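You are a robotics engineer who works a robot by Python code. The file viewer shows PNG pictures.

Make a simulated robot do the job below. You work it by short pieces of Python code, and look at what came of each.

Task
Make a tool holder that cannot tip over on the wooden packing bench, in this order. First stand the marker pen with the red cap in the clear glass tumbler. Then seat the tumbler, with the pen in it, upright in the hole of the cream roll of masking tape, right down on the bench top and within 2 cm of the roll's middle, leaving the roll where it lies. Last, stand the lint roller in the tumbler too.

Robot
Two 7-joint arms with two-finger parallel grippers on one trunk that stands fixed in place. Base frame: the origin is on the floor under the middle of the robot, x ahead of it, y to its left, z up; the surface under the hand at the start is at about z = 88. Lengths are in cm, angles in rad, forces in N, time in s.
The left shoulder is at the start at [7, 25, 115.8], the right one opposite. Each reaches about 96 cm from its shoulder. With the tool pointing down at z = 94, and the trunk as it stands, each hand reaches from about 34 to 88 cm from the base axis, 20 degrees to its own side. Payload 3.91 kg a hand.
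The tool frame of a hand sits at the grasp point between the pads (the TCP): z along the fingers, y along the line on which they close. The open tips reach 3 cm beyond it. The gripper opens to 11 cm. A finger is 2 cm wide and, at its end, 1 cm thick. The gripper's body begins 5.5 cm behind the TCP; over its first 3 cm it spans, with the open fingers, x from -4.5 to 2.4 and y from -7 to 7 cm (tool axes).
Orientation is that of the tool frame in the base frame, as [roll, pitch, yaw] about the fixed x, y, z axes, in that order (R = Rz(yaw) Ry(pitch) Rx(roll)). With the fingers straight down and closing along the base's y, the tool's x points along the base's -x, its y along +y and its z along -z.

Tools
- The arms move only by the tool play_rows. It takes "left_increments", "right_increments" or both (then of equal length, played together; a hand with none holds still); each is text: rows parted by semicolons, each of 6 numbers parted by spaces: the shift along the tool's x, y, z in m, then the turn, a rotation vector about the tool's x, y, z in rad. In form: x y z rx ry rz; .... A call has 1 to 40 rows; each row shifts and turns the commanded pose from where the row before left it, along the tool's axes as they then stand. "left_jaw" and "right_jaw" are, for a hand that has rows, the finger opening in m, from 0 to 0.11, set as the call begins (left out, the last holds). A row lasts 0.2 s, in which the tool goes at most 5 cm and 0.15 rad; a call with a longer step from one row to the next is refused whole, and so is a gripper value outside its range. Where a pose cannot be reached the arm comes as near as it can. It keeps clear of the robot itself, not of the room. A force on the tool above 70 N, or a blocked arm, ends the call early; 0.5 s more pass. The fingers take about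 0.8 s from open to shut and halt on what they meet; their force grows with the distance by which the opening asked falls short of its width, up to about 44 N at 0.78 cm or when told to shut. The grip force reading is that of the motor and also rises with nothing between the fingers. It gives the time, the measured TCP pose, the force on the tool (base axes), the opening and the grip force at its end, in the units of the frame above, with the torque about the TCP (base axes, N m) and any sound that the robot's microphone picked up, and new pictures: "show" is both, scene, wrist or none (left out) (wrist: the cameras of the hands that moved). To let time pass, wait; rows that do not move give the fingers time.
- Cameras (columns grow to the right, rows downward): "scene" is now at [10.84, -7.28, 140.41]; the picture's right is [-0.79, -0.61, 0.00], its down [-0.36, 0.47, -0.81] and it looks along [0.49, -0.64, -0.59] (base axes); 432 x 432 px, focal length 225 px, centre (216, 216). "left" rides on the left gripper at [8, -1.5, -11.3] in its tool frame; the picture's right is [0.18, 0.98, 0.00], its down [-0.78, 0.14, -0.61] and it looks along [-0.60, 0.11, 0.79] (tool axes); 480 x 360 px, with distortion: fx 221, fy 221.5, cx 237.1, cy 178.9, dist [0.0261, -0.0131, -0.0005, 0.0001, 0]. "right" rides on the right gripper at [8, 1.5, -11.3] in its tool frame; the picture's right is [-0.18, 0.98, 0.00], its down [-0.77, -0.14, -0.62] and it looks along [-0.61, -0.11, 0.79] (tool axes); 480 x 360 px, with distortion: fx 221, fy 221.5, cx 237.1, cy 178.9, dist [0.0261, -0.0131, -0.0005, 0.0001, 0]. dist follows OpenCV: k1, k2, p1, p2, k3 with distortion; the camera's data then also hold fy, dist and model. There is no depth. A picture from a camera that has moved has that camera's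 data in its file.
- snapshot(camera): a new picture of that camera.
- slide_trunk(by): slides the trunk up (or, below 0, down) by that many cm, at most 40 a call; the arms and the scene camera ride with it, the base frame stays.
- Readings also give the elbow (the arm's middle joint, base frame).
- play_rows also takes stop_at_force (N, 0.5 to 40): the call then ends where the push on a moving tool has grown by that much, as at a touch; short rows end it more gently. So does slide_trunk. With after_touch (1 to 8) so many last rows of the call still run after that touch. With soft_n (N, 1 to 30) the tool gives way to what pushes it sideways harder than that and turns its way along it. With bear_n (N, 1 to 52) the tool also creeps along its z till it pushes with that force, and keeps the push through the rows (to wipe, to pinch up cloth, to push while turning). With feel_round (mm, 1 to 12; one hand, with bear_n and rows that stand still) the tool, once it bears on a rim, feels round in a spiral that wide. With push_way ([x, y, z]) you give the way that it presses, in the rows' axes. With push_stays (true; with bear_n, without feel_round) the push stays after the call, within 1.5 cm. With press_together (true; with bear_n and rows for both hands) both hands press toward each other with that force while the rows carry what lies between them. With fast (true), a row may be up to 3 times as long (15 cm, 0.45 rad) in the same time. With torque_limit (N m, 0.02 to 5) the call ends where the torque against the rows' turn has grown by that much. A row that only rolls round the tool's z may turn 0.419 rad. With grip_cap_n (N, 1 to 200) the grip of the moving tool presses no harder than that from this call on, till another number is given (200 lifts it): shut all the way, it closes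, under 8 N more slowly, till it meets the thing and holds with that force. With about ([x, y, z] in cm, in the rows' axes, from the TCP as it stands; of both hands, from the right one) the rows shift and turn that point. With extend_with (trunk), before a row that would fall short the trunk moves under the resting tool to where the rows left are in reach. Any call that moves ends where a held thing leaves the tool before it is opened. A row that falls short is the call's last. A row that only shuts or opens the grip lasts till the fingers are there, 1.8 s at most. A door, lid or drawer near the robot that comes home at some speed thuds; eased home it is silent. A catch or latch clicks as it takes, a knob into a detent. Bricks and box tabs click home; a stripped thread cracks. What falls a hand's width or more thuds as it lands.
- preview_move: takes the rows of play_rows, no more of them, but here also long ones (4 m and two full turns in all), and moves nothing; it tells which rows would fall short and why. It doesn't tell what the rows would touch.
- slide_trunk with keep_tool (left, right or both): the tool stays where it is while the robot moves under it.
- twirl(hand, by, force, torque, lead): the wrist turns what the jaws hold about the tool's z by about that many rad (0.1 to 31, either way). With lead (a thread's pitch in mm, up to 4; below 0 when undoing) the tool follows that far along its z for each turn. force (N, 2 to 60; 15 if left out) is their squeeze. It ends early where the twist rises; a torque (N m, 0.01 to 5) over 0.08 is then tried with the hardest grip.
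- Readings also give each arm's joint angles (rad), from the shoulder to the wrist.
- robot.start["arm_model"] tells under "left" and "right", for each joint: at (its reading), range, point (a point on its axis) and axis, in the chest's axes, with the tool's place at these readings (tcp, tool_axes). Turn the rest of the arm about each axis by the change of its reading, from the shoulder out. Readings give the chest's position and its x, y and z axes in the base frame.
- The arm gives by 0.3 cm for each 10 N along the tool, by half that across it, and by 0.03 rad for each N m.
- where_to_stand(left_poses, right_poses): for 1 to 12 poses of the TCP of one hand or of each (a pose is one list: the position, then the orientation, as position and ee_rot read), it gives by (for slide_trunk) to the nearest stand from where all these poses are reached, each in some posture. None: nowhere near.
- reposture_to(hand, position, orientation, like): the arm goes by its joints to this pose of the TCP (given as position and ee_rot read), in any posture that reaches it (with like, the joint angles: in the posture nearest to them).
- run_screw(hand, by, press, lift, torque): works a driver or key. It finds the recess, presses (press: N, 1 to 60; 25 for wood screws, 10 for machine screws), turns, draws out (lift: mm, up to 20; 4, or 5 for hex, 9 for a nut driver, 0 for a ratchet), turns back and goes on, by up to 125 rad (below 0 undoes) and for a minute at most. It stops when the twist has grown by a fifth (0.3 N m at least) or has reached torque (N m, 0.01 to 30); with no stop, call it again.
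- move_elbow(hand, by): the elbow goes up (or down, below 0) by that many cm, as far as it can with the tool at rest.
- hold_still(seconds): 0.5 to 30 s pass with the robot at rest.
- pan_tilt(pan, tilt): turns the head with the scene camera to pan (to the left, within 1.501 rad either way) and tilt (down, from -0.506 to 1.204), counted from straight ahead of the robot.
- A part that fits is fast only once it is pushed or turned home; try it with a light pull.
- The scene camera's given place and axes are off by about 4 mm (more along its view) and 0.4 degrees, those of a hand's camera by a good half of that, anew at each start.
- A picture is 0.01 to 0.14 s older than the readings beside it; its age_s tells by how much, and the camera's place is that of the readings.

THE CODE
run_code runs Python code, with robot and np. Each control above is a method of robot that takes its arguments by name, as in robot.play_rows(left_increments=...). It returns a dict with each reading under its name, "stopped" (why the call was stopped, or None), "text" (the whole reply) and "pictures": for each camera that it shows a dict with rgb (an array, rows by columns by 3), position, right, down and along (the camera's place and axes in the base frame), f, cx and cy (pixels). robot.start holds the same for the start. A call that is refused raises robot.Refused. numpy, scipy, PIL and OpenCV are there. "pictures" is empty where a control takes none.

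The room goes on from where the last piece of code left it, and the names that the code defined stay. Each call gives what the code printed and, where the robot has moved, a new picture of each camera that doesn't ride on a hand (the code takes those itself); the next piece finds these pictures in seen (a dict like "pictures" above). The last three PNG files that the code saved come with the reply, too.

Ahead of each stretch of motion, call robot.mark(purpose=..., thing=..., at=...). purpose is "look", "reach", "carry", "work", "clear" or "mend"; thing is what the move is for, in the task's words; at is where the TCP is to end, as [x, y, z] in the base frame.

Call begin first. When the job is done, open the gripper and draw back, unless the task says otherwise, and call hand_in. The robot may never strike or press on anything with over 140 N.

Request:
begin()

```text
The code runs in /workdir/runs/start0.
time: 0.0
left_position: [49.42, -8.57, 126.02]
left_ee_rot: [-3.141, 0.0, -3.14]
left_wrist_force: [-0.7, -0.6, 1.0]
left_ft_torque: [-0.04, 0.01, 0.01]
left_width: 10.99
left_finger_force: 0.1
left_joint angles: [1.885, 0.04, -1.168, 1.415, 1.845, -2.011, 1.504]
left_elbow: [44.79, 24.79, 129.11]
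right_position: [32.88, -45.72, 119.32]
right_ee_rot: [3.139, 0.0, -3.141]
right_wrist_force: [0.3, -0.2, 0.3]
right_ft_torque: [-0.02, 0.01, 0.01]
right_width: 11.03
right_finger_force: 0.0
right_joint angles: [0.548, 1.716, 0.093, 2.159, -1.072, 2.012, -2.473]
right_elbow: [5.73, -64.52, 121.96]
trunk travel left (down, up): [-59.3, 34.7]
chest position: [0.4, -0.24, 115.76]
chest axes: [[1.0, 0.0004, -0.0029], [-0.0004, 1.0, 0.0021], [0.0029, -0.0021, 1.0]]
head pan, tilt: [-0.911, 0.628]
at 0 s; pictures: scene
```

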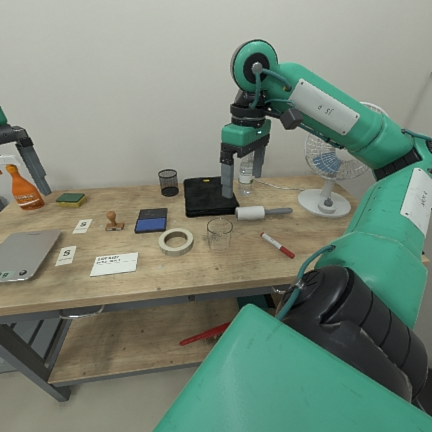

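```python
from PIL import Image
import cv2
print(robot.start.keys())
print(robot.start['arm_model'])
def save(p,name,scale=2,crop=None):
    im=Image.fromarray(p['rgb'] if isinstance(p,dict) else p)
    if crop: im=im.crop(crop)
    im=im.resize((int(im.width*scale),int(im.height*scale)),Image.LANCZOS); im.save(name)
S0=robot.snapshot(camera='scene')['pictures']['scene']
R0=robot.snapshot(camera='right')['pictures']['right']
L0=robot.snapshot(camera='left')['pictures']['left']
for p in (S0,R0,L0): print({k:v for k,v in p.items() if k!='rgb'})
save(S0,'s.png',6,(140,160,320,290));save(R0,'r.png',2.5);save(L0,'l.png',2.5)
```

```text
dict_keys(['stopped', 'text', 'time', 'left_position', 'left_ee_rot', 'left_wrist_force', 'left_ft_torque', 'left_width', 'left_finger_force', 'left_joint angles', 'left_elbow', 'right_position', 'right_ee_rot', 'right_wrist_force', 'right_ft_torque', 'right_width', 'right_finger_force', 'right_joint angles', 'right_elbow', 'trunk travel left (down, up)', 'chest position', 'chest axes', 'head pan, tilt', 'pictures', 'arm_model'])
{'left': {'at': [1.88513, 0.03944, -1.16832, 1.41564, 1.84394, -2.01027, 1.50395], 'range': [[-1.15192, 2.96706], [-0.40143, 2.56563], [-2.56563, 2.56563], [0.03491, 2.51327], [-2.86234, 2.86234], [-2.00713, 2.00713], [-3.00197, 3.00197]], 'point': [[6.66, 17.68, 0.02], [6.66, 25.24, 0.0], [18.05, 25.72, 3.74], [44.46, 25.0, 13.24], [47.07, 14.69, 18.81], [48.58, -7.98, 29.6], [48.61, -8.0, 24.1]], 'axis': [[0.0, -1.0, 0.0021], [-0.3119, 0.002, 0.9501], [-0.9494, -0.04, -0.3116], [0.3017, -0.3932, -0.8686], [-0.06, 0.9014, -0.4289], [-0.9976, -0.0687, -0.0048], [-0.005, 0.0034, 1.0]], 'slides': [False, False, False, False, False, False, False], 'tcp': [48.68, -8.05, 10.6], 'tool_axes': [[-1.0, -0.002, -0.005], [-0.0019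, 1.0, -0.0034], [0.005, -0.0034, -1.0]]}, 'right': {'at': [0.54873, 1.71566, 0.09285, 2.15932, -1.07163, 2.01306, -2.474], 'range': [[-1.15192, 2.96706], [-0.40143, 2.56563], [-2.56563, 2.56563], [0.03491, 2.51327], [-2.86234, 2.86234], [-2.00713, 2.00713], [-3.00197, 3.00197]], 'point': [[6.66, -17.2, 0.09], [6.66, -24.76, 0.1], [5.75, -36.63, 1.6], [5.24, -64.3, 6.3], [14.37, -59.29, 12.26], [32.17, -45.16, 23.07], [32.19, -45.18, 17.57]], 'axis': [[0.0, -1.0, 0.0021], [-0.8516, -0.0011, -0.5241], [-0.0756, -0.9893, 0.1249], [-0.5954, 0.1453, 0.7902], [0.7073, 0.5613, 0.4297], [-0.6196, 0.7849, -0.0055], [0.0049, -0.0031, -1.0]], 'slides': [False, False, False, False, False, False, False], 'tcp': [32.26, -45.22, 4.07], 'tool_axes': [[-1.0, -0.0006, -0.0049], [-0.0006, 1.0, -0.0031], [0.0049, -0.0031, -1.0]]}}
{'position': array([ 10.84,  -7.28, 140.41]), 'right': array([-0.7898, -0.6133,  0.001 ]), 'down': array([-0.3628,  0.4658, -0.8071]), 'along': array([ 0.4945, -0.6379, -0.5904]), 'f': 224.6, 'cx': 216.0, 'cy': 216.0, 'age_s': 0.045}
{'position': array([ 24.86, -44.25, 130.83]), 'right': array([0.177 , 0.9842, 0.    ]), 'down': array([ 0.7767, -0.1397,  0.6141]), 'along': array([ 0.6044, -0.1086, -0.7892]), 'f': 221.0, 'cx': 237.1, 'cy': 178.9, 'fy': 221.5, 'dist': array([ 0.0261, -0.0131, -0.0005,  0.0001,  0.    ]), 'model': 'radial', 'age_s': 0.04}
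{'position': array([ 41.51, -10.17, 137.39]), 'right': array([-1.804e-01,  9.836e-01,  3.000e-04]), 'down': array([0.7762, 0.1422, 0.6143]), 'along': array([ 0.6041,  0.1111, -0.7891]), 'f': 221.0, 'cx': 237.1, 'cy': 178.9, 'fy': 221.5, 'dist': array([ 0.0261, -0.0131, -0.0005,  0.0001,  0.    ]), 'model': 'radial', 'age_s': 0.041}
at 0 s; pictures: s.png, r.png, l.png
```

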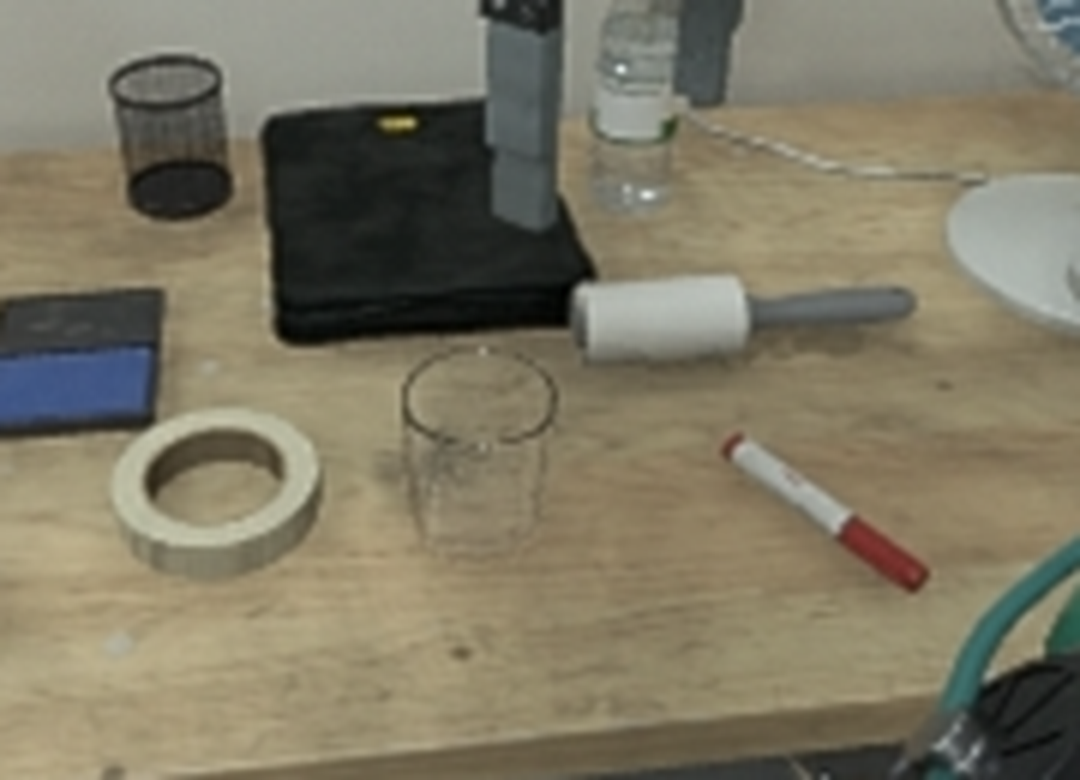

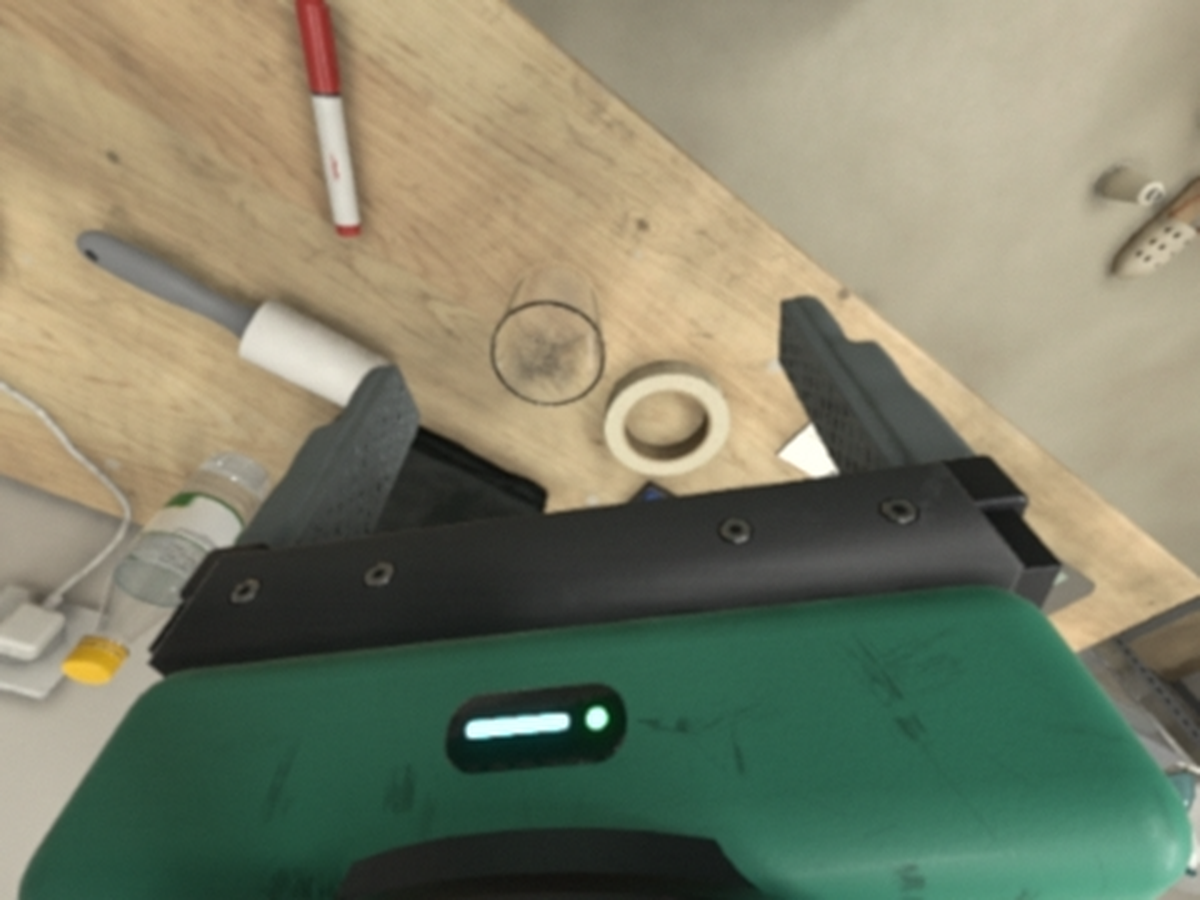

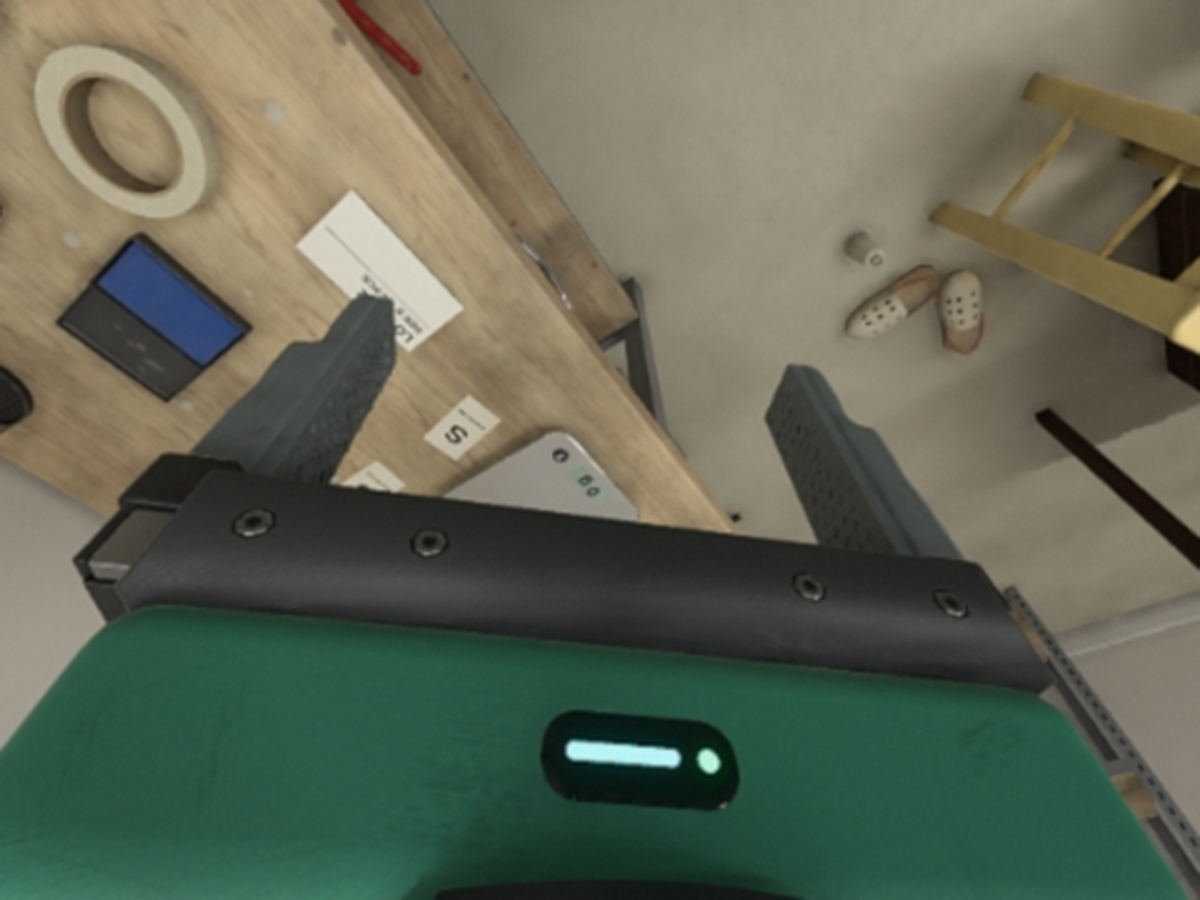

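```python
from scipy.spatial.transform import Rotation as Rot
from scipy.optimize import least_squares
from PIL import ImageDraw
np.set_printoptions(precision=3,suppress=True,linewidth=160)
def KD(p):
    return np.array([[p['f'],0,p['cx']],[0,p.get('fy',p['f']),p['cy']],[0,0,1.]]),np.array(p.get('dist',np.zeros(5)),float)
def ray(p,uv):
    K,D=KD(p); x=cv2.undistortPoints(np.array([[uv]],float),K,D)[0,0]
    d=p['right']*x[0]+p['down']*x[1]+p['along']; return np.array(p['position'],float),d/np.linalg.norm(d)
def onz(p,uv,z):
    o,d=ray(p,uv); return o+d*(z-o[2])/d[2]
def proj(p,P):
    P=np.atleast_2d(np.array(P,float))-p['position']
    c=P@np.array([p['right'],p['down'],p['along']]).T
    K,D=KD(p); uv,_=cv2.projectPoints(c,np.zeros(3),np.zeros(3),K,D); return uv[:,0]
def tri(obs):
    A=np.zeros((3,3));b=np.zeros(3)
    for p,uv in obs:
        o,d=ray(p,uv);M=np.eye(3)-np.outer(d,d);A+=M;b+=M@o
    X=np.linalg.solve(A,b)
    return X,[ (proj(p,X)[0]-uv).round(1) for p,uv in obs]
def avg(cam,n=8):
    ps=[robot.snapshot(camera=cam)['pictures'][cam] for i in range(n)]
    p=dict(ps[-1]); p['rgb']=np.mean([q['rgb'].astype(float) for q in ps],0).round().astype(np.uint8); return p
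def grid(p,name,crop,scale,step=10,pts=None,lines=None):
    im=Image.fromarray(p['rgb']).crop(crop); im=im.resize((im.width*scale,im.height*scale),Image.BICUBIC)
    d=ImageDraw.Draw(im)
    f=lambda u,v:((u-crop[0]+.5)*scale,(v-crop[1]+.5)*scale)
    for u in range((crop[0]//step+1)*step,crop[2],step):
        x=f(u,0)[0]; d.line([(x,0),(x,8)],fill=(255,0,0)); d.text((x-8,10),str(u),fill=(255,0,0))
    for v in range((crop[1]//step+1)*step,crop[3],step):
        y=f(0,v)[1]; d.line([(0,y),(8,y)],fill=(255,0,0)); d.text((10,y-5),str(v),fill=(255,0,0))
    if pts is not None:
        for u,v in pts:
            x,y=f(u,v); d.ellipse([x-1.2,y-1.2,x+1.2,y+1.2],fill=(0,0,255))
    im.save(name)
S0=avg('scene');R0=avg('right');L0=avg('left')
grid(S0,'s.png',(150,195,305,270),8)
grid(R0,'r.png',(180,90,310,200),8)
grid(R0,'r2.png',(20,0,180,180),6)
```

```text
at 0 s; pictures: s.png, r.png, r2.png
```

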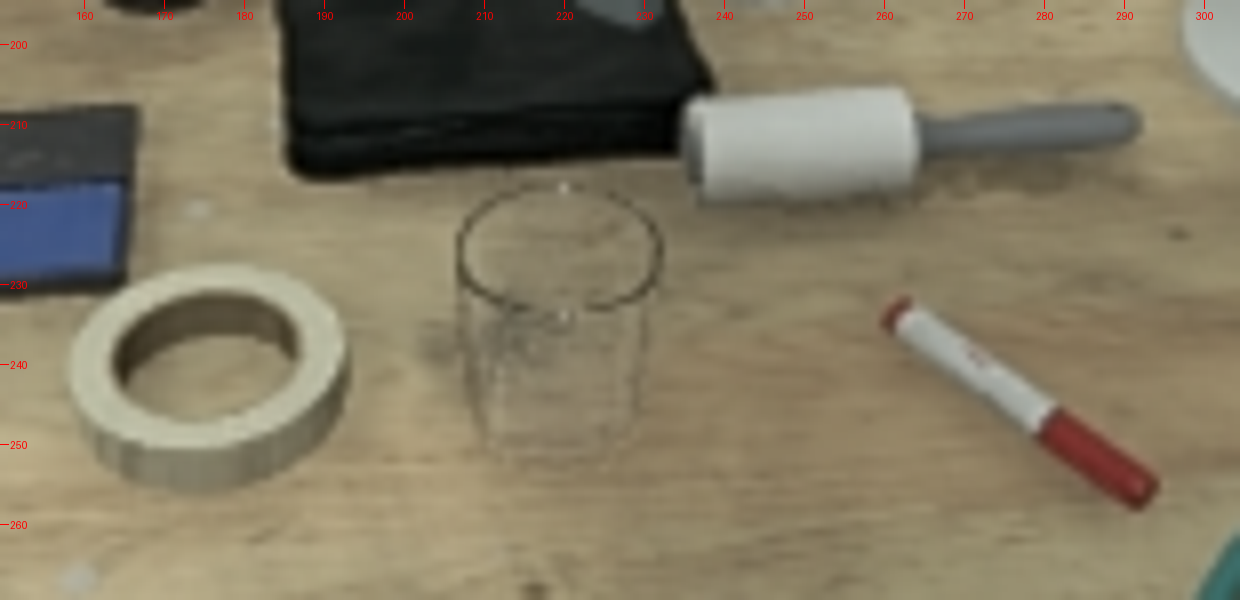

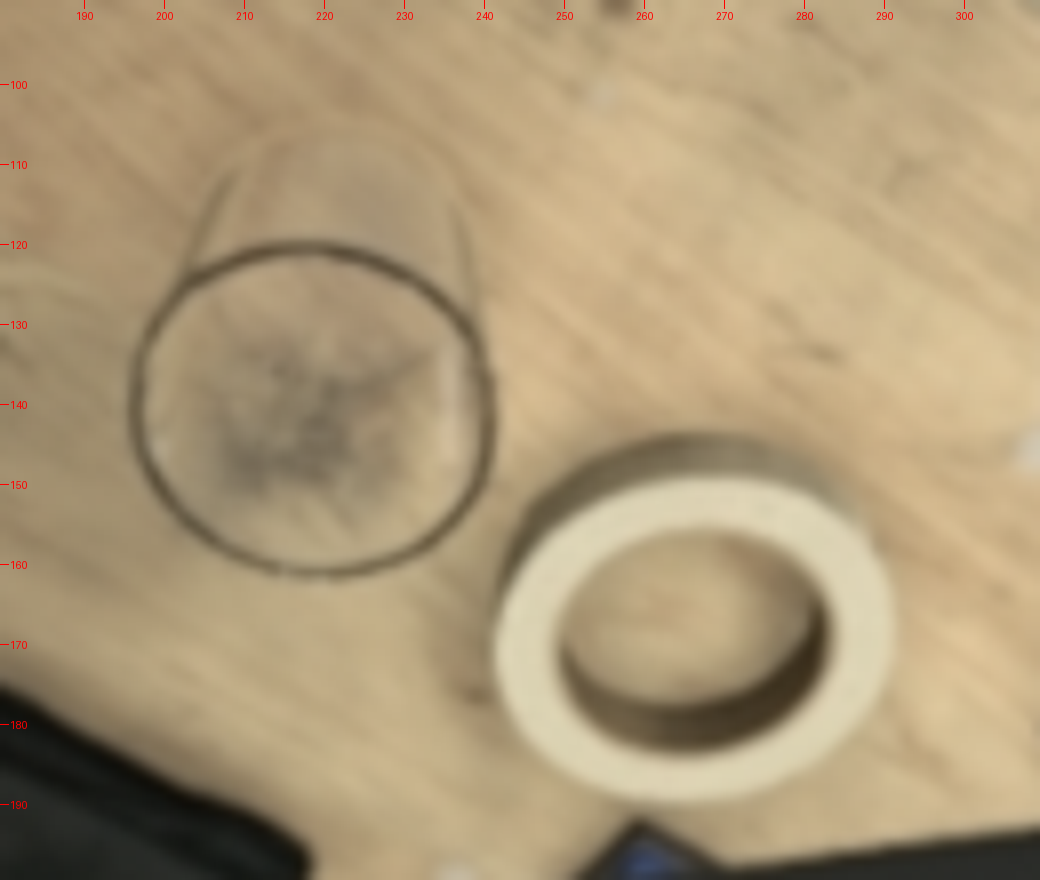

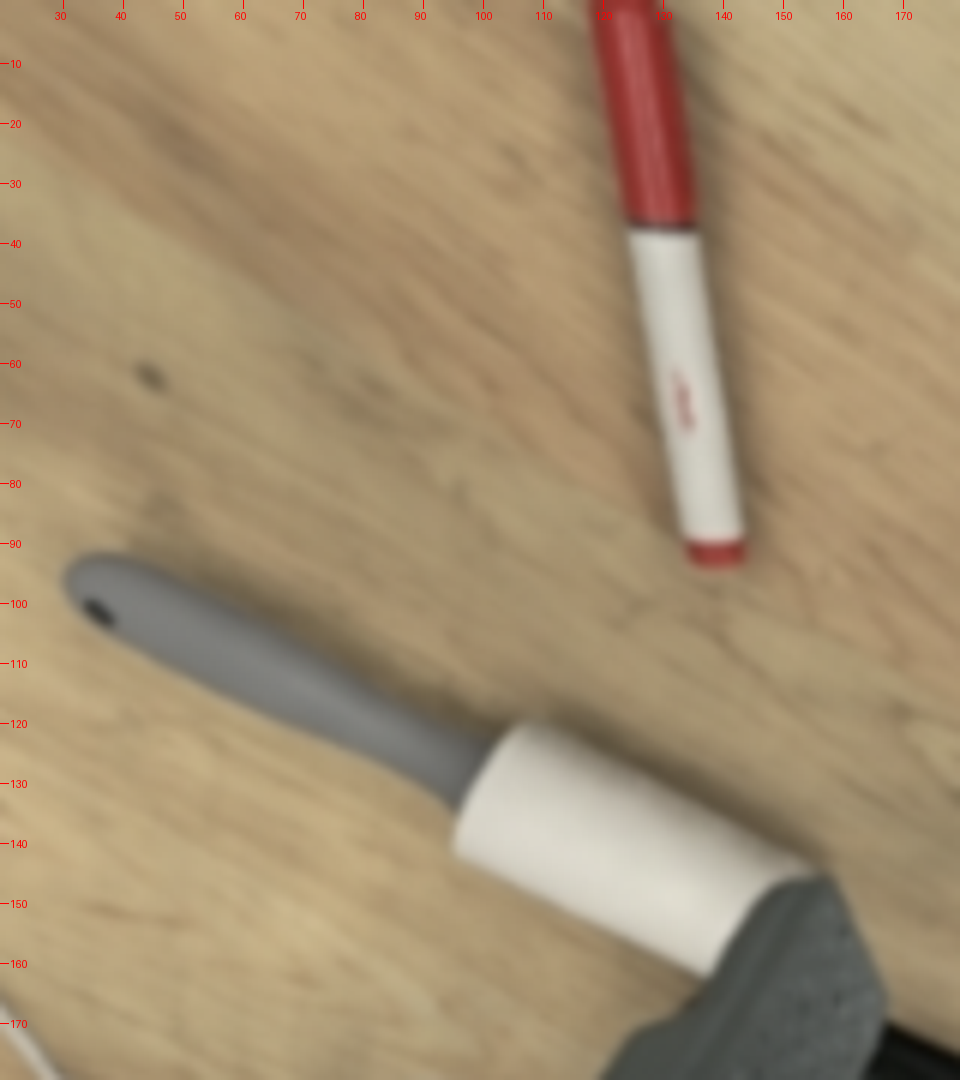

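```python
def sp(x,y): return (x/8+150-.5,y/8+195-.5)
def rp(x,y): return (x/8+180-.5,y/8+90-.5)
def r2(x,y): return (x/6+20-.5,y/6-.5)
def big(x,y): return (x/2.5-.5,y/2.5-.5)
print('knot',tri([(S0,sp(1178,234)),(R0,r2(150,377))]))
print('knot2',tri([(S0,sp(535,590)),(R0,rp(615,4)),(L0,big(339,36))]))
print('spot',tri([(S0,sp(78,579)),(R0,big(774,366)),(L0,big(274,111))]))
print('spot2',tri([(S0,sp(198,210)),(R0,rp(457,876)),(L0,big(72,240))]))
print('pen end',tri([(S0,sp(892,312)),(R0,r2(718,565))]))
print('pen mid',tri([(S0,sp(1048,421)),(R0,r2(662,228))]))
print('pen cap end',onz(S0,sp(1148,495),88.9))
print('handle end',tri([(S0,sp(1141,122)),(R0,r2(63,575))]))
print('handle start',tri([(S0,sp(915,137)),(R0,r2(485,780))]))
print('roller end',onz(S0,sp(692,148),90.5))
def circ(c,r,n=60):
    t=np.linspace(0,2*np.pi,n,endpoint=False); return np.c_[c[0]+r*np.cos(t),c[1]+r*np.sin(t),np.full(n,c[2])]
def fitc(obs,x0,z=None):
    def f(x):
        res=[]
        zz=x[2] if z is None else z
        for p,uvs in obs:
            for uv in uvs:
                P=onz(p,uv,zz); res.append(np.hypot(*(P[:2]-x[:2]))-x[3])
        if z is not None: res.append(x[2]-z)
        return res
    s=least_squares(f,x0); return s.x,np.std(s.fun)
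rimS=[sp(*a) for a in [(459,250),(475,212),(520,190),(565,186),(620,198),(650,222),(660,250),(645,285),(605,306),(520,306),(475,285)]]
rimR=[rp(*a) for a in [(135,400),(148,335),(190,283),(245,256),(305,247),(400,270),(465,328),(489,420),(470,500),(410,555),(325,574),(230,552),(160,485)]]
print('rim',fitc([(S0,rimS),(R0,rimR)],[45,-50,98,4]))
toS=[sp(*a) for a in [(69,365),(95,305),(150,273),(220,263),(300,283),(345,345),(320,405),(260,440),(190,448),(110,428)]]
toR=[rp(*a) for a in [(495,650),(520,575),(600,503),(710,476),(820,497),(880,560),(893,630),(860,715),(780,778),(675,801),(560,768)]]
tiS=[sp(*a) for a in [(112,365),(140,315),(215,290),(275,308),(300,350),(270,400),(200,422),(135,405)]]
tiR=[rp(*a) for a in [(558,645),(590,572),(700,526),(790,550),(832,630),(795,710),(690,757),(595,725)]]
print('tape out',fitc([(S0,toS),(R0,toR)],[55,-45,90,5]))
print('tape in',fitc([(S0,tiS),(R0,tiR)],[55,-45,90,4]))
grid(L0,'l.png',(0,5,120,105),8)
```

```text
knot (array([ 26.954, -77.055,  89.409]), [array([ 0.9, -0.1]), array([2.1, 1.4])])
knot2 (array([ 43.043, -40.442,  78.964]), [array([-16.2,  16.5]), array([10.7, 10.1]), array([-52.1, -35.5])])
spot (array([ 51.744, -32.883,  88.16 ]), [array([1.3, 0.5]), array([0.6, 1.4]), array([0.7, 0.3])])
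spot2 (array([ 64.81 , -51.475,  88.152]), [array([1. , 0.5]), array([0.3, 1.9]), array([ 1.1, -0.4])])
pen end (array([ 34.476, -63.804,  89.562]), [array([1.1, 0.2]), array([1.5, 1.8])])
pen mid (array([ 26.162, -61.172,  90.092]), [array([1. , 0.1]), array([1.7, 1.9])])
pen cap end [ 21.947 -60.842  88.9  ]
handle end (array([ 30.954, -81.264,  91.67 ]), [array([ 0.8, -0.1]), array([2.1, 1.2])])
handle start (array([ 38.643, -72.717,  92.113]), [array([0.6, 0.1]), array([0.9, 0.9])])
roller end [ 47.788 -67.456  90.5  ]
rim (array([ 42.35 , -50.347,  97.759,   3.852]), np.float64(0.3201543360732477))
tape out (array([ 54.713, -42.897,  90.962,   5.625]), np.float64(0.373481252978879))
tape in (array([ 54.811, -42.84 ,  90.704,   3.919]), np.float64(0.3434207262290948))
at 0 s; pictures: l.png
```

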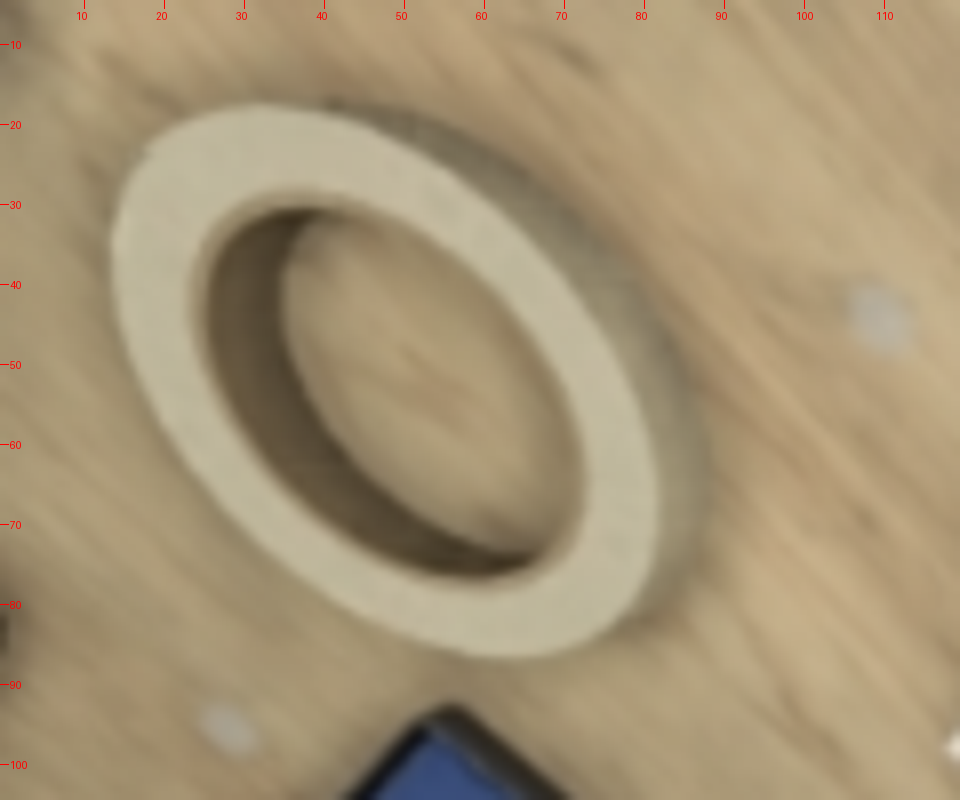

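```python
def lp(x,y): return (x/8-.5,y/8+5-.5)
toL=[lp(*a) for a in [(111,255),(145,152),(270,103),(400,130),(520,220),(610,345),(657,500),(620,615),(505,658),(380,622),(250,522),(150,385)]]
def corr(p,d):
    q=dict(p); A=np.array([p['right'],p['down'],p['along']]).T
    q['position']=p['position']+A@d[:3]; A2=A@Rot.from_rotvec(d[3:]).as_matrix()
    q['right'],q['down'],q['along']=A2.T; return q
bench_pts=[[('S',sp(1178,234)),('R',r2(150,377))],[('S',sp(535,590)),('R',rp(615,2))],
 [('S',sp(78,579)),('R',big(775,366)),('L',lp(881,318))],[('S',sp(198,210)),('R',rp(457,878)),('L',lp(229,732))],
 [('R',big(843,293)),('L',big(339,36))],[('R',big(779,455)),('L',big(297,246))]]
free_pts=[([('S',sp(892,312)),('R',r2(718,563))],0.9),([('S',sp(1048,421)),('R',r2(662,228))],1.3),([('S',sp(1141,122)),('R',r2(63,575))],None)]
def BA(x,ret=False):
    C={'S':corr(S0,x[0:6]),'R':corr(R0,x[6:12]),'L':corr(L0,x[12:18])}
    zb=x[18]; rim=x[19:23]; tp=x[23:27]; ri=x[27]
    res=[*(x[0:3]/[.3,.3,.5]),*(x[3:6]/.006),*(x[6:9]/[.17,.17,.3]),*(x[9:12]/.0035),*(x[12:15]/[.17,.17,.3]),*(x[15:18]/.0035),(zb-88)/.4]
    out=[]
    for o,h in [(o,0) for o in bench_pts]+free_pts:
        X,_=tri([(C[c],uv) for c,uv in o]); out.append(X.copy())
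        if h is not None: X=np.mean([onz(C[c],uv,zb+h) for c,uv in o],0)
        for c,uv in o: res+=list((proj(C[c],X)[0]-uv)/.45)
    for c,uvs,cc,r in [('S',rimS,rim,rim[3]),('R',rimR,rim,rim[3]),('S',toS,tp,tp[3]),('R',toR,tp,tp[3]),('L',toL,tp,tp[3]),('S',tiS,tp,ri),('R',tiR,tp,ri)]:
        for uv in uvs:
            P=onz(C[c],uv,cc[2]); res.append((np.hypot(*(P[:2]-cc[:2]))-r)/.15)
    if ret: return C,out
    return np.array(res)
x0=np.r_[np.zeros(18),88,42.3,-50.3,97.5,3.85,54.8,-42.9,90.5,5.6,3.9]
s=least_squares(BA,x0); xb=s.x; print(xb[:6],xb[6:12],xb[12:18],xb[18:],np.std(s.fun),sep='\n')
C0,out=BA(xb,True); print(np.array(out))
S=C0['S'];Rr=C0['R'];zb=xb[18]
print('pen',onz(S,sp(892,312),zb+.9),onz(Rr,r2(718,563),zb+.9),onz(Rr,r2(662,228),zb+.9),onz(Rr,r2(626,0),zb+.9),onz(S,sp(1146,493),zb+.9))
print('pen dia',np.linalg.norm(onz(Rr,r2(629,240),zb+.9)-onz(Rr,r2(699,235),zb+.9)),np.linalg.norm(onz(Rr,r2(609,130),zb+.9)-onz(Rr,r2(684,125),zb+.9)))
for n,uv in dict(edge1=(0,308),edge2=(280,278),back1=(60,191),back2=(300,177),fan=(324,203),bottle=(245,192),pouchFL=(187,217),pouchFR=(239,213),pouchBL=(184,184),rightedge=(352,197),mesh=(170,192),rc=(428,262)).items(): print(n,onz(S,uv,zb))
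save(S0,'s.png',2.5)
```

```text
[ 0.106  0.057  0.062 -0.004  0.006 -0.001]
[ 0.018  0.116  0.013 -0.    -0.001 -0.001]
[ 0.027 -0.075 -0.015  0.003  0.002  0.001]
[ 87.963  42.389 -50.607  97.274   3.862  54.757 -43.011  90.408   5.638   3.911]
0.6327500977268231
[[ 26.871 -78.548  87.995]
 [ 37.715 -42.979  88.01 ]
 [ 51.586 -32.922  87.92 ]
 [ 64.733 -51.679  87.842]
 [ 45.89  -27.699  87.817]
 [ 61.475 -32.483  88.436]
 [ 34.393 -64.371  88.822]
 [ 26.007 -61.772  89.266]
 [ 31.055 -83.19   90.068]]
pen [ 34.399 -64.317  88.863] [ 34.36  -64.359  88.863] [ 26.022 -61.939  88.863] [ 21.497 -60.586  88.863] [ 21.407 -60.84   88.863]
pen dia 1.9065964284362997 1.955394500721065
edge1 [72.8    0.464 87.963]
edge2 [ 21.147 -51.362  87.963]
back1 [121.979 -34.965  87.963]
back2 [  40.357 -117.289   87.963]
fan [ 23.114 -99.67   87.963]
bottle [ 54.651 -86.693  87.963]
pouchFL [ 62.32  -56.273  87.963]
pouchFR [ 47.799 -71.031  87.963]
pouchBL [ 82.029 -74.92   87.963]
rightedge [  14.718 -112.468   87.963]
mesh [ 81.708 -65.444  87.963]
rc [-12.49  -85.184  87.963]
at 0 s; pictures: s.png
```

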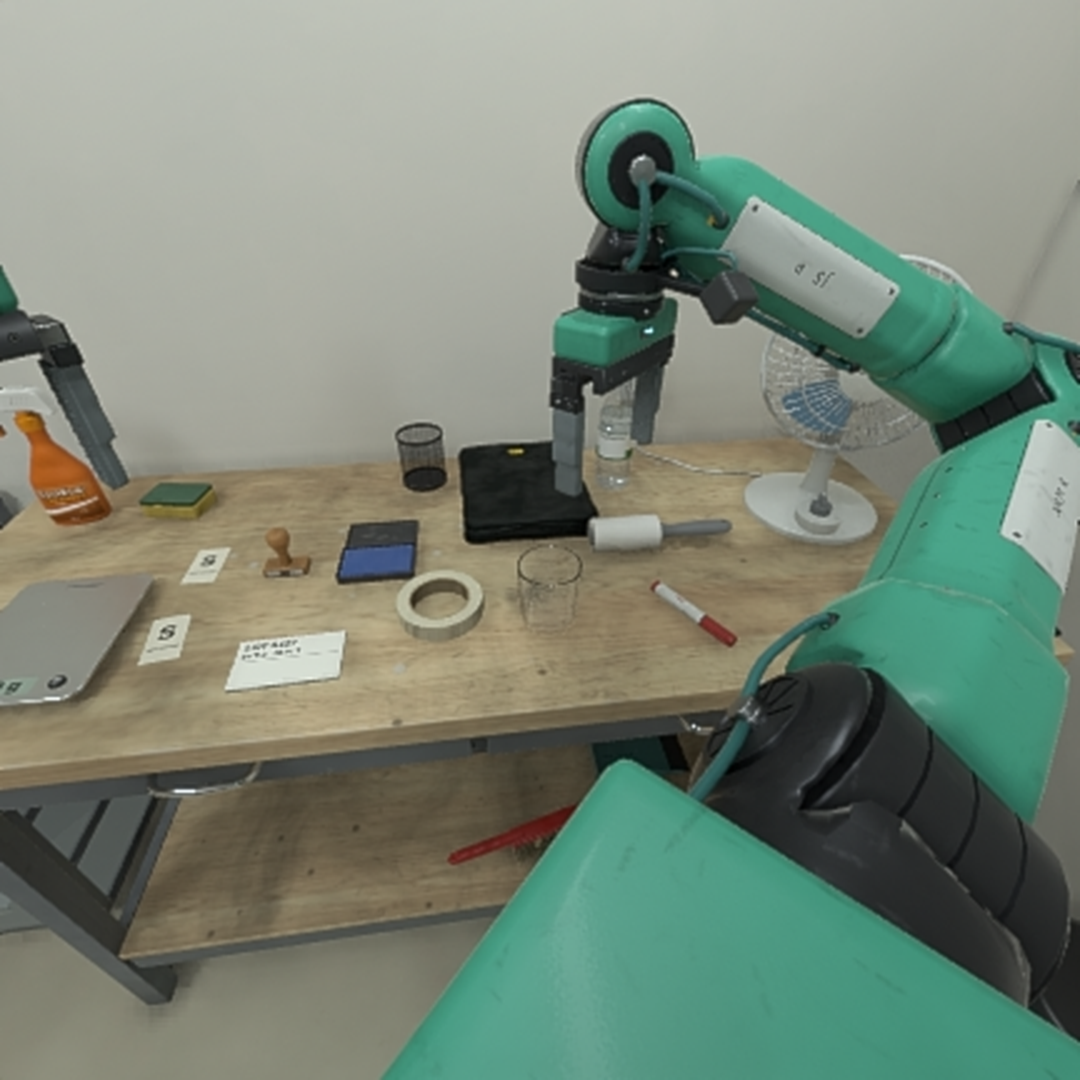

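```python
G=xb[19:21].copy(); T=xb[23:25].copy()
def unit(v): v=np.array(v,float); return v/np.linalg.norm(v)
P=np.r_[circ([*G,88],3.3),circ([*G,97.27],3.86)]
grid(Rr,'r.png',(180,90,260,180),10,pts=proj(Rr,P)); grid(S,'s.png',(195,205,245,260),16,pts=proj(S,P))
# tool frame: az = azimuth of tool x when upright, tilt>0: tool z leans toward that azimuth (camera on top)
def RT(az,tilt):
    a=np.radians(az);t=np.radians(tilt);h=np.array([np.cos(a),np.sin(a),0]);up=np.array([0,0,1.])
    z=h*np.sin(t)-up*np.cos(t);x=h*np.cos(t)+up*np.sin(t);return np.c_[x,np.cross(z,x),z]
def pose(r,h='right'): return np.array(r[h+'_position'],float),Rot.from_euler('xyz',r[h+'_ee_rot']).as_matrix()
def rows_of(p0,R0_,path):
    out=[]
    for p,R in path:
        out.append(' '.join('%.5f'%v for v in [*(R0_.T@(p-p0)/100),*Rot.from_matrix(R0_.T@R).as_rotvec()])); p0,R0_=p,R
    return '; '.join(out)
p0,Rs=pose(robot.start)
for name,path in {'A':[(np.array([24,-61.4,95.]),RT(164,-30)),(np.array([24,-61.4,90.5]),RT(164,-30))],
 'B':[(np.array([30,-52,110.]),RT(90,0)),(np.array([24,-61.4,100.]),RT(-16,30)),(np.array([24,-61.4,90.5]),RT(-16,30))]}.items():
    r=robot.preview_move(right_increments=rows_of(p0,Rs,path)); print(name,r.keys(),r['text'])
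```

```text
A dict_keys(['stopped', 'text', 'every row is in reach', 'pictures']) every row is in reach
B dict_keys(['stopped', 'text', 'every row is in reach', 'pictures']) every row is in reach
at 0 s; pictures: scene, r.png, s.png
```

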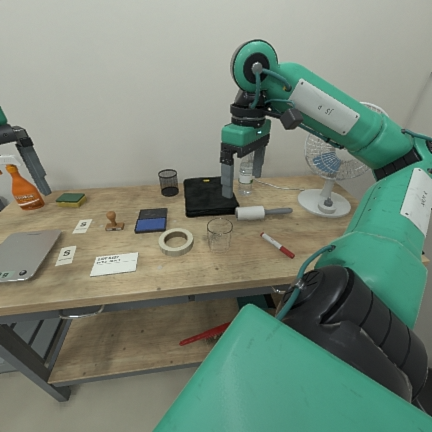

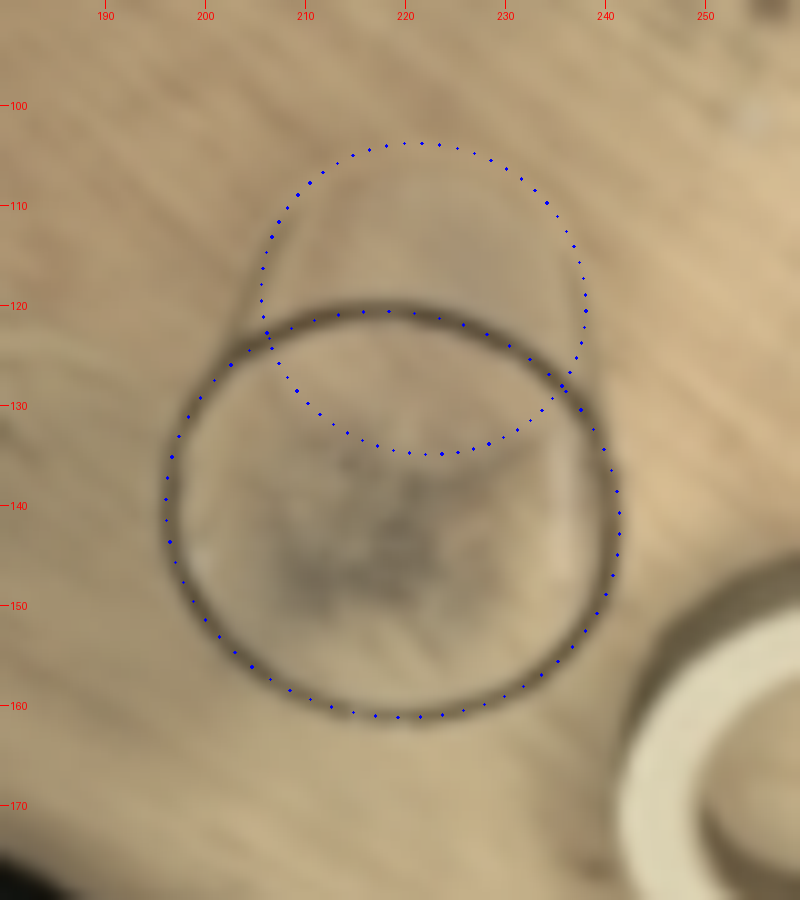

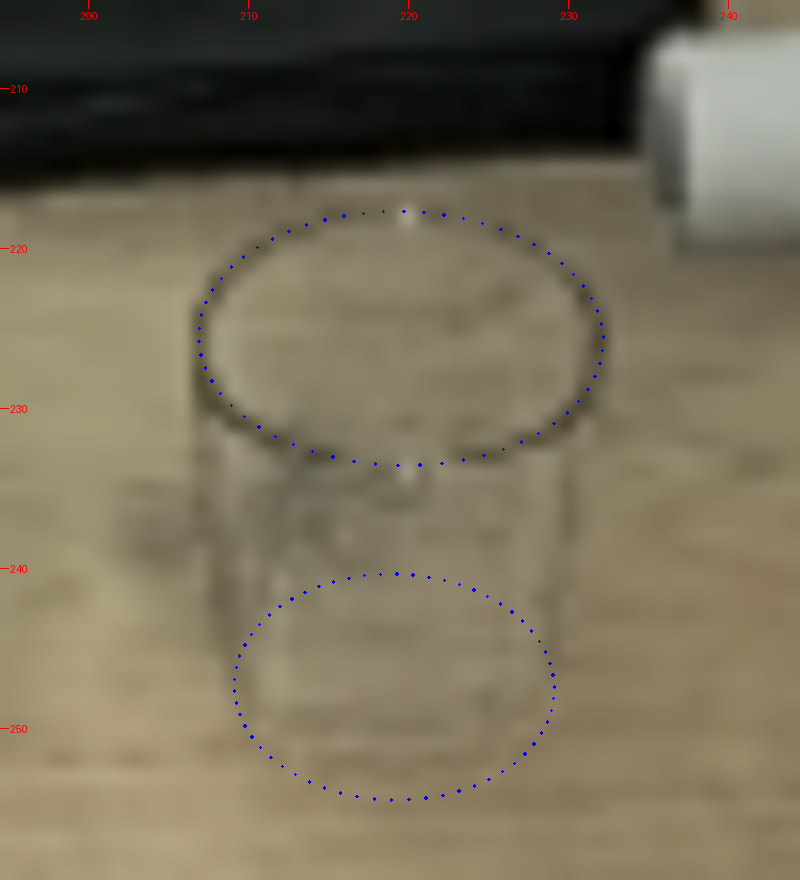

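```python
AM=robot.start['arm_model']['right']; CP=np.array(robot.start['chest position']); CA=np.array(robot.start['chest axes']).T
qa=np.array(AM['at']);rng=np.array(AM['range']);PT=np.array(AM['point']);AX=np.array(AM['axis'])
def fk(q):
    R=np.eye(3);t=np.zeros(3);pts=[]
    for i in range(7):
        pts.append(CP+CA@(R@PT[i]+t))
        Ri=cv2.Rodrigues(unit(AX[i])*(q[i]-qa[i]))[0]
        t=t+R@(PT[i]-Ri@PT[i]);R=R@Ri
    return CP+CA@(R@np.array(AM['tcp'])+t),CA@R@np.array(AM['tool_axes']).T,np.array(pts)
print(fk(qa)[0],fk(qa)[1])
def ik(p,R,q0,w=.02,wl=.02):
    def f(q):
        a,B,_=fk(q); m=np.minimum(q-rng[:,0],rng[:,1]-q)
        return np.r_[(a-p)/10,cv2.Rodrigues(B.T@R)[0].ravel()*3,w*(q-q0),wl*np.maximum(0,.35-m)]
    s=least_squares(f,np.clip(q0,rng[:,0]+1e-4,rng[:,1]-1e-4),bounds=(rng[:,0],rng[:,1])); return s.x,np.linalg.norm(s.fun[:6])
def sim(keys,q=qa,n=8):
    prev=keys[0];tot=0
    for k in keys[1:]:
        em=0
        for s in np.linspace(0,1,n+1)[1:]:
            v=np.array(prev)*(1-s)+np.array(k)*s
            q2,e=ik(v[:3],RT(v[3],v[4]),q); tot+=np.abs(q2-q); q=q2; em=max(em,e)
        print(np.array(k).round(0),'q',q.round(2),'err %.3f'%em,'elbow',fk(q)[2][3].round(0)); prev=k
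    print('travel',tot.round(1),tot.sum().round(1))
st=[32.9,-45.7,119.3,180,0]
print('A: pen cap up, camera under at grasp')
sim([st,[24,-61.4,90.5,164,-25],[42,-50,110,100,40],[42,-50,101,100,40],[42.4,-50.6,96,100,30],[54.8,-43,96,100,30],[50,-55,112,70,0],[42,-72,91,45,-25],[54,-43,114,45,40],[54,-43,104,45,40]])
print('A2')
sim([st,[24,-61.4,90.5,164,-25],[42,-50,110,45,40],[42,-50,101,45,40],[42.4,-50.6,96,45,30],[54.8,-43,96,45,30],[50,-55,112,45,0],[42,-72,91,45,-25],[54,-43,114,45,40],[54,-43,104,45,40]])
print('B')
sim([st,[24,-61.4,90.5,-16,30],[42,-50,110,-100,-40],[42,-50,101,-100,-40],[42.4,-50.6,96,-100,-20],[54.8,-43,96,-100,-20],[50,-55,112,-120,0],[42,-72,91,-135,25],[54,-43,114,-135,-40],[54,-43,104,-135,-40]])
```

```text
[ 32.69  -45.456 119.641] [[-1.    -0.001  0.002]
 [-0.001  1.    -0.001]
 [-0.002 -0.001 -1.   ]]
A: pen cap up, camera under at grasp
[ 24. -61.  90. 164. -25.] q [ 1.15  2.3  -1.69  2.27 -1.81  0.65 -2.78] err 0.000 elbow [-16. -56. 126.]
[ 42 -50 110 100  40] q [ 1.13  1.6  -0.91  1.73 -0.81  1.76 -1.46] err 0.000 elbow [  8. -65. 117.]
[ 42 -50 101 100  40] q [ 1.    1.63 -1.03  1.75 -0.85  1.57 -1.63] err 0.000 elbow [  7. -65. 117.]
[ 42. -51.  96. 100.  30.] q [ 0.95  1.62 -1.06  1.8  -1.04  1.46 -1.61] err 0.000 elbow [  8. -65. 117.]
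[ 55. -43.  96. 100.  30.] q [ 1.13  1.24 -1.09  1.6  -1.19  1.55 -1.41] err 0.000 elbow [ 21. -62. 110.]
[ 50 -55 112  70   0] q [ 1.53  1.36 -1.12  1.68 -1.54  1.98 -0.9 ] err 0.000 elbow [ 17. -64. 116.]
[ 42 -72  91  45 -25] q [ 1.28  1.51 -1.46  1.53 -1.88  1.71 -0.77] err 0.000 elbow [ 11. -65. 115.]
[ 54 -43 114  45  40] q [ 1.5   1.47 -1.15  1.89 -1.23  1.25 -0.35] err 0.000 elbow [ 13. -65. 116.]
[ 54 -43 104  45  40] q [ 1.32  1.52 -1.24  1.95 -1.28  1.01 -0.43] err 0.000 elbow [ 11. -65. 115.]
travel [2.1 2.2 3.6 1.9 3.5 4.3 3.2] 20.9
A2
[ 24. -61.  90. 164. -25.] q [ 1.15  2.3  -1.69  2.27 -1.81  0.65 -2.78] err 0.000 elbow [-16. -56. 126.]
[ 42 -50 110  45  40] q [ 1.19  1.91 -1.05  2.05 -0.96  1.09 -0.69] err 0.000 elbow [ -3. -63. 121.]
[ 42 -50 101  45  40] q [ 1.12  1.91 -1.24  2.07 -1.    0.87 -0.82] err 0.000 elbow [ -3. -63. 121.]
[ 42. -51.  96.  45.  30.] q [ 1.05  1.83 -1.24  2.06 -1.21  0.92 -0.68] err 0.000 elbow [  0. -64. 121.]
[ 55. -43.  96.  45.  30.] q [ 1.11  1.43 -1.15  1.9  -1.46  1.06 -0.37] err 0.000 elbow [ 14. -64. 113.]
[ 50 -55 112  45   0] q [ 1.52  1.36 -1.11  1.68 -1.54  1.98 -0.47] err 0.000 elbow [ 17. -64. 116.]
[ 42 -72  91  45 -25] q [ 1.29  1.51 -1.47  1.53 -1.88  1.71 -0.77] err 0.000 elbow [ 11. -65. 115.]
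[ 54 -43 114  45  40] q [ 1.51  1.47 -1.16  1.89 -1.23  1.25 -0.35] err 0.000 elbow [ 13. -65. 116.]
[ 54 -43 104  45  40] q [ 1.35  1.52 -1.27  1.95 -1.27  1.   -0.44] err 0.000 elbow [ 11. -65. 116.]
travel [2.  2.  3.6 1.7 3.2 5.  3.9] 21.4
B
[ 24. -61.  90. -16.  30.] q [ 0.29  2.32 -1.41  2.28 -0.62 -0.14 -0.59] err 0.000 elbow [ -0. -56. 141.]
[  42  -50  110 -100  -40] q [ 0.03  2.31 -0.53  1.83 -0.09  1.17  1.22] err 0.002 elbow [  8. -55. 142.]
[  42  -50  101 -100  -40] q [-0.03  2.14 -0.53  1.85 -0.22  1.02  1.22] err 0.000 elbow [  9. -59. 136.]
[  42.  -51.   96. -100.  -20.] q [-0.23  2.26 -0.44  1.94 -0.49  0.77  1.42] err 0.000 elbow [ 14. -56. 139.]
[  55.  -43.   96. -100.  -20.] q [-0.63  2.32  0.07  1.74 -0.5   0.79  1.66] err 0.000 elbow [ 25. -54. 137.]
[  50  -55  112 -120    0] q [-0.21  2.35 -0.11  1.68 -0.8   1.21  2.09] err 0.000 elbow [ 15. -54. 143.]
[  42  -72   91 -135   25] q [-0.62  2.2  -0.27  1.53 -1.2   1.05  2.36] err 0.000 elbow [ 22. -58. 133.]
[  54  -43  114 -135  -40] q [-0.04  2.03  0.03  1.89 -0.72  0.82  2.47] err 0.000 elbow [ 10. -61. 133.]
[  54  -43  104 -135  -40] q [-0.18  1.91  0.    1.94 -0.89  0.67  2.47] err 0.000 elbow [ 11. -63. 129.]
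travel [3.5 2.  3.7 1.7 3.6 4.9 5.1] 24.4
at 0 s; pictures: none, as the robot has not moved
```

```python
from scipy.optimize import minimize
def clear(x,az,th,pa=np.array([-2.05,0,.45]),pb=np.array([2.67,0,8.3])):
    d=np.array([np.sin(th)*np.cos(az),np.sin(th)*np.sin(az),np.cos(th)])
    s=np.linspace(0,11,45);P=np.array([x[0],x[1],1.1])+s[:,None]*d
    m=P[:,2]<8.4
    wall=(2.85+.85*P[m,2]/8.3-np.hypot(P[m,0],P[m,1])-1.1).min()
    u=unit(pb-pa);t=np.clip((P-pa)@u,0,13.6);pen=(np.linalg.norm(P-pa-t[:,None]*u,axis=1)-2.0).min()
    return min(wall-.2,0)*5+pen
for th in (5,12,20):
    print(th,[(az,)+tuple(np.r_[(m:=minimize(lambda x:-clear(x,np.radians(az),np.radians(th)),[0,1.],method='Nelder-Mead')).x,-m.fun].round(1).tolist()) for az in range(-150,181,30)])
keys=[st,[24,-61.4,91.4,164,-25],[26,-60,101,160,-15],[42,-47,110,105,40],[42,-50,101,105,43],[42.4,-50.6,96,105,43],[54.8,-43,100,105,43],[54.8,-43,96,105,43],[50,-55,108,70,5],[42,-72,92,45,-25],[43,-70,104,45,-15],[54,-43,116,45,50],[54,-43,104,45,50]]
print(robot.preview_move(right_increments=rows_of(p0,Rs,[(np.array(k[:3],float),RT(*k[3:])) for k in keys[1:]]))['text'])
```

```text
5 [(-150, -0.0, 1.7, -0.4), (-120, -0.0, 1.7, -0.5), (-90, -0.0, 1.7, -0.6), (-60, -0.0, 1.7, -0.6), (-30, -0.0, 1.7, -0.5), (0, -0.0, 1.7, -0.3), (30, 0.0, 1.7, -0.2), (60, 0.0, 1.7, -0.1), (90, 0.0, 1.7, -0.1), (120, 0.0, 1.7, -0.2), (150, 0.0, 1.7, -0.2), (180, -0.0, 1.7, -0.3)]
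12 [(-150, -0.0, 1.7, -0.6), (-120, -0.0, 1.7, -0.8), (-90, -0.0, 1.7, -1.0), (-60, -0.0, 1.7, -1.0), (-30, -0.0, 1.7, -0.8), (0, 0.0, 1.7, -0.3), (30, 0.0, 1.2, -0.4), (60, 0.0, 1.0, -0.6), (90, 0.0, 0.9, -0.6), (120, 1.3, 1.0, -0.3), (150, 0.0, 1.2, -0.5), (180, 0.0, 1.7, -0.3)]
20 [(-150, -0.0, 1.7, -0.7), (-120, -0.0, 1.7, -1.1), (-90, 0.0, 0.2, -1.4), (-60, 0.0, 0.3, -1.3), (-30, -1.0, -0.7, -1.1), (0, -0.1, 0.8, -2.5), (30, -1.0, 0.7, -1.1), (60, 0.0, -0.3, -1.3), (90, 0.0, -0.2, -1.4), (120, 0.0, -1.7, -1.1), (150, 0.0, -1.7, -0.7), (180, 0.8, 1.5, -0.5)]
every row is in reach
at 0 s; pictures: scene
```

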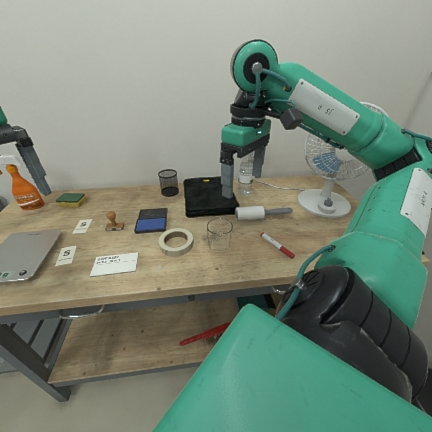

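```python
from scipy.interpolate import PchipInterpolator
last=robot.start
def key_of(p,R):
    y=R[:,1]; h=unit(np.cross([0,0,1.],y)); az=np.degrees(np.arctan2(h[1],h[0]))
    if az<-90: az+=360
    return np.r_[p,az,np.degrees(np.arctan2(R[:,2]@h,-R[2,2]))]
def plan(keys,v=3.0,w=.09,start=None,nmin=3):
    p,R=pose(last) if start is None else start
    k0=key_of(p,R); dR=Rot.from_matrix(RT(*k0[3:]).T@R).as_rotvec()
    K=np.array([k0]+[np.array(k,float) for k in keys])
    d=np.array([np.hypot(np.linalg.norm(b[:3]-a[:3])/v,np.radians(np.linalg.norm(b[3:]-a[3:]))/w) for a,b in zip(K[:-1],K[1:])])
    t=np.r_[0,np.cumsum(d)]; f=PchipInterpolator(t/t[-1],K)
    n=int(min(40,max(nmin,np.ceil(t[-1]*1.15)+1)))
    u=(np.arange(n)+.5)/n; vel=np.minimum(1,np.minimum(u,1-u)/.22+.05); s=np.cumsum(vel)/vel.sum()
    path=[(f(a)[:3],RT(*f(a)[3:])@Rot.from_rotvec(dR*(1-a)).as_matrix()) for a in s]
    return rows_of(p,R,path),path
def rep(r):
    print('t',r['time'],'stopped',r['stopped'],'key',key_of(*pose(r)).round(2),'F',r['right_wrist_force'],'M',r['right_ft_torque'],'w',r['right_width'],'g',r['right_finger_force'],'q',r['right_joint angles'],'elbow',r['right_elbow'],'chest',r['chest position'])
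    ex={k:v for k,v in r.items() if k not in robot.start}
    if ex: print(ex)
def go(keys,v=3.0,w=.09,nmin=3,**kw):
    global last
    rows,path=plan(keys,v,w,nmin=nmin)
    pv=robot.preview_move(right_increments=rows)
    if 'every row is in reach' not in pv['text']: raise RuntimeError(pv['text'])
    last=robot.play_rows(right_increments=rows,**kw); rep(last); return last
def jaw(wd,n=1,**kw):
    global last
    last=robot.play_rows(right_increments='; '.join(['0 0 0 0 0 0']*n),right_jaw=wd,**kw); rep(last); return last
print(key_of(*pose(last)),key_of(np.zeros(3),RT(164,-25)))
Rp=RT(164,-25); gp=np.array([23.7,-61.27,88.9]); tp=gp-2.75*Rp[:,2]
pre=tp-4*Rp[:,2]+[0,0,1]
robot.mark(purpose='reach',thing='marker pen with the red cap',at=tp.tolist())
go([[*(pre+[1,2,8]),166,-22],[*pre,164,-25]],right_jaw=.05)
R1=avg('right');save(R1,'r.png',2.5)
```

```text
[ 32.88  -45.72  119.32  180.034  -0.   ] [  0.   0.   0. 164. -25.]
t 4.1 stopped None key [ 20.82 -60.52  96.2  163.88 -24.92] F [-0.5, 0.6, 0.9] M [-0.02, 0.0, -0.03] w 5.01 g 0.1 q [1.461, 2.473, -1.625, 2.346, -1.674, 0.991, -2.962] elbow [-22.87, -51.51, 118.97] chest [0.2, -0.18, 115.89]
{"right joints allow a turn about the tool's z of": [6.109, 0.0]}
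at 4 s; pictures: scene, r.png
```

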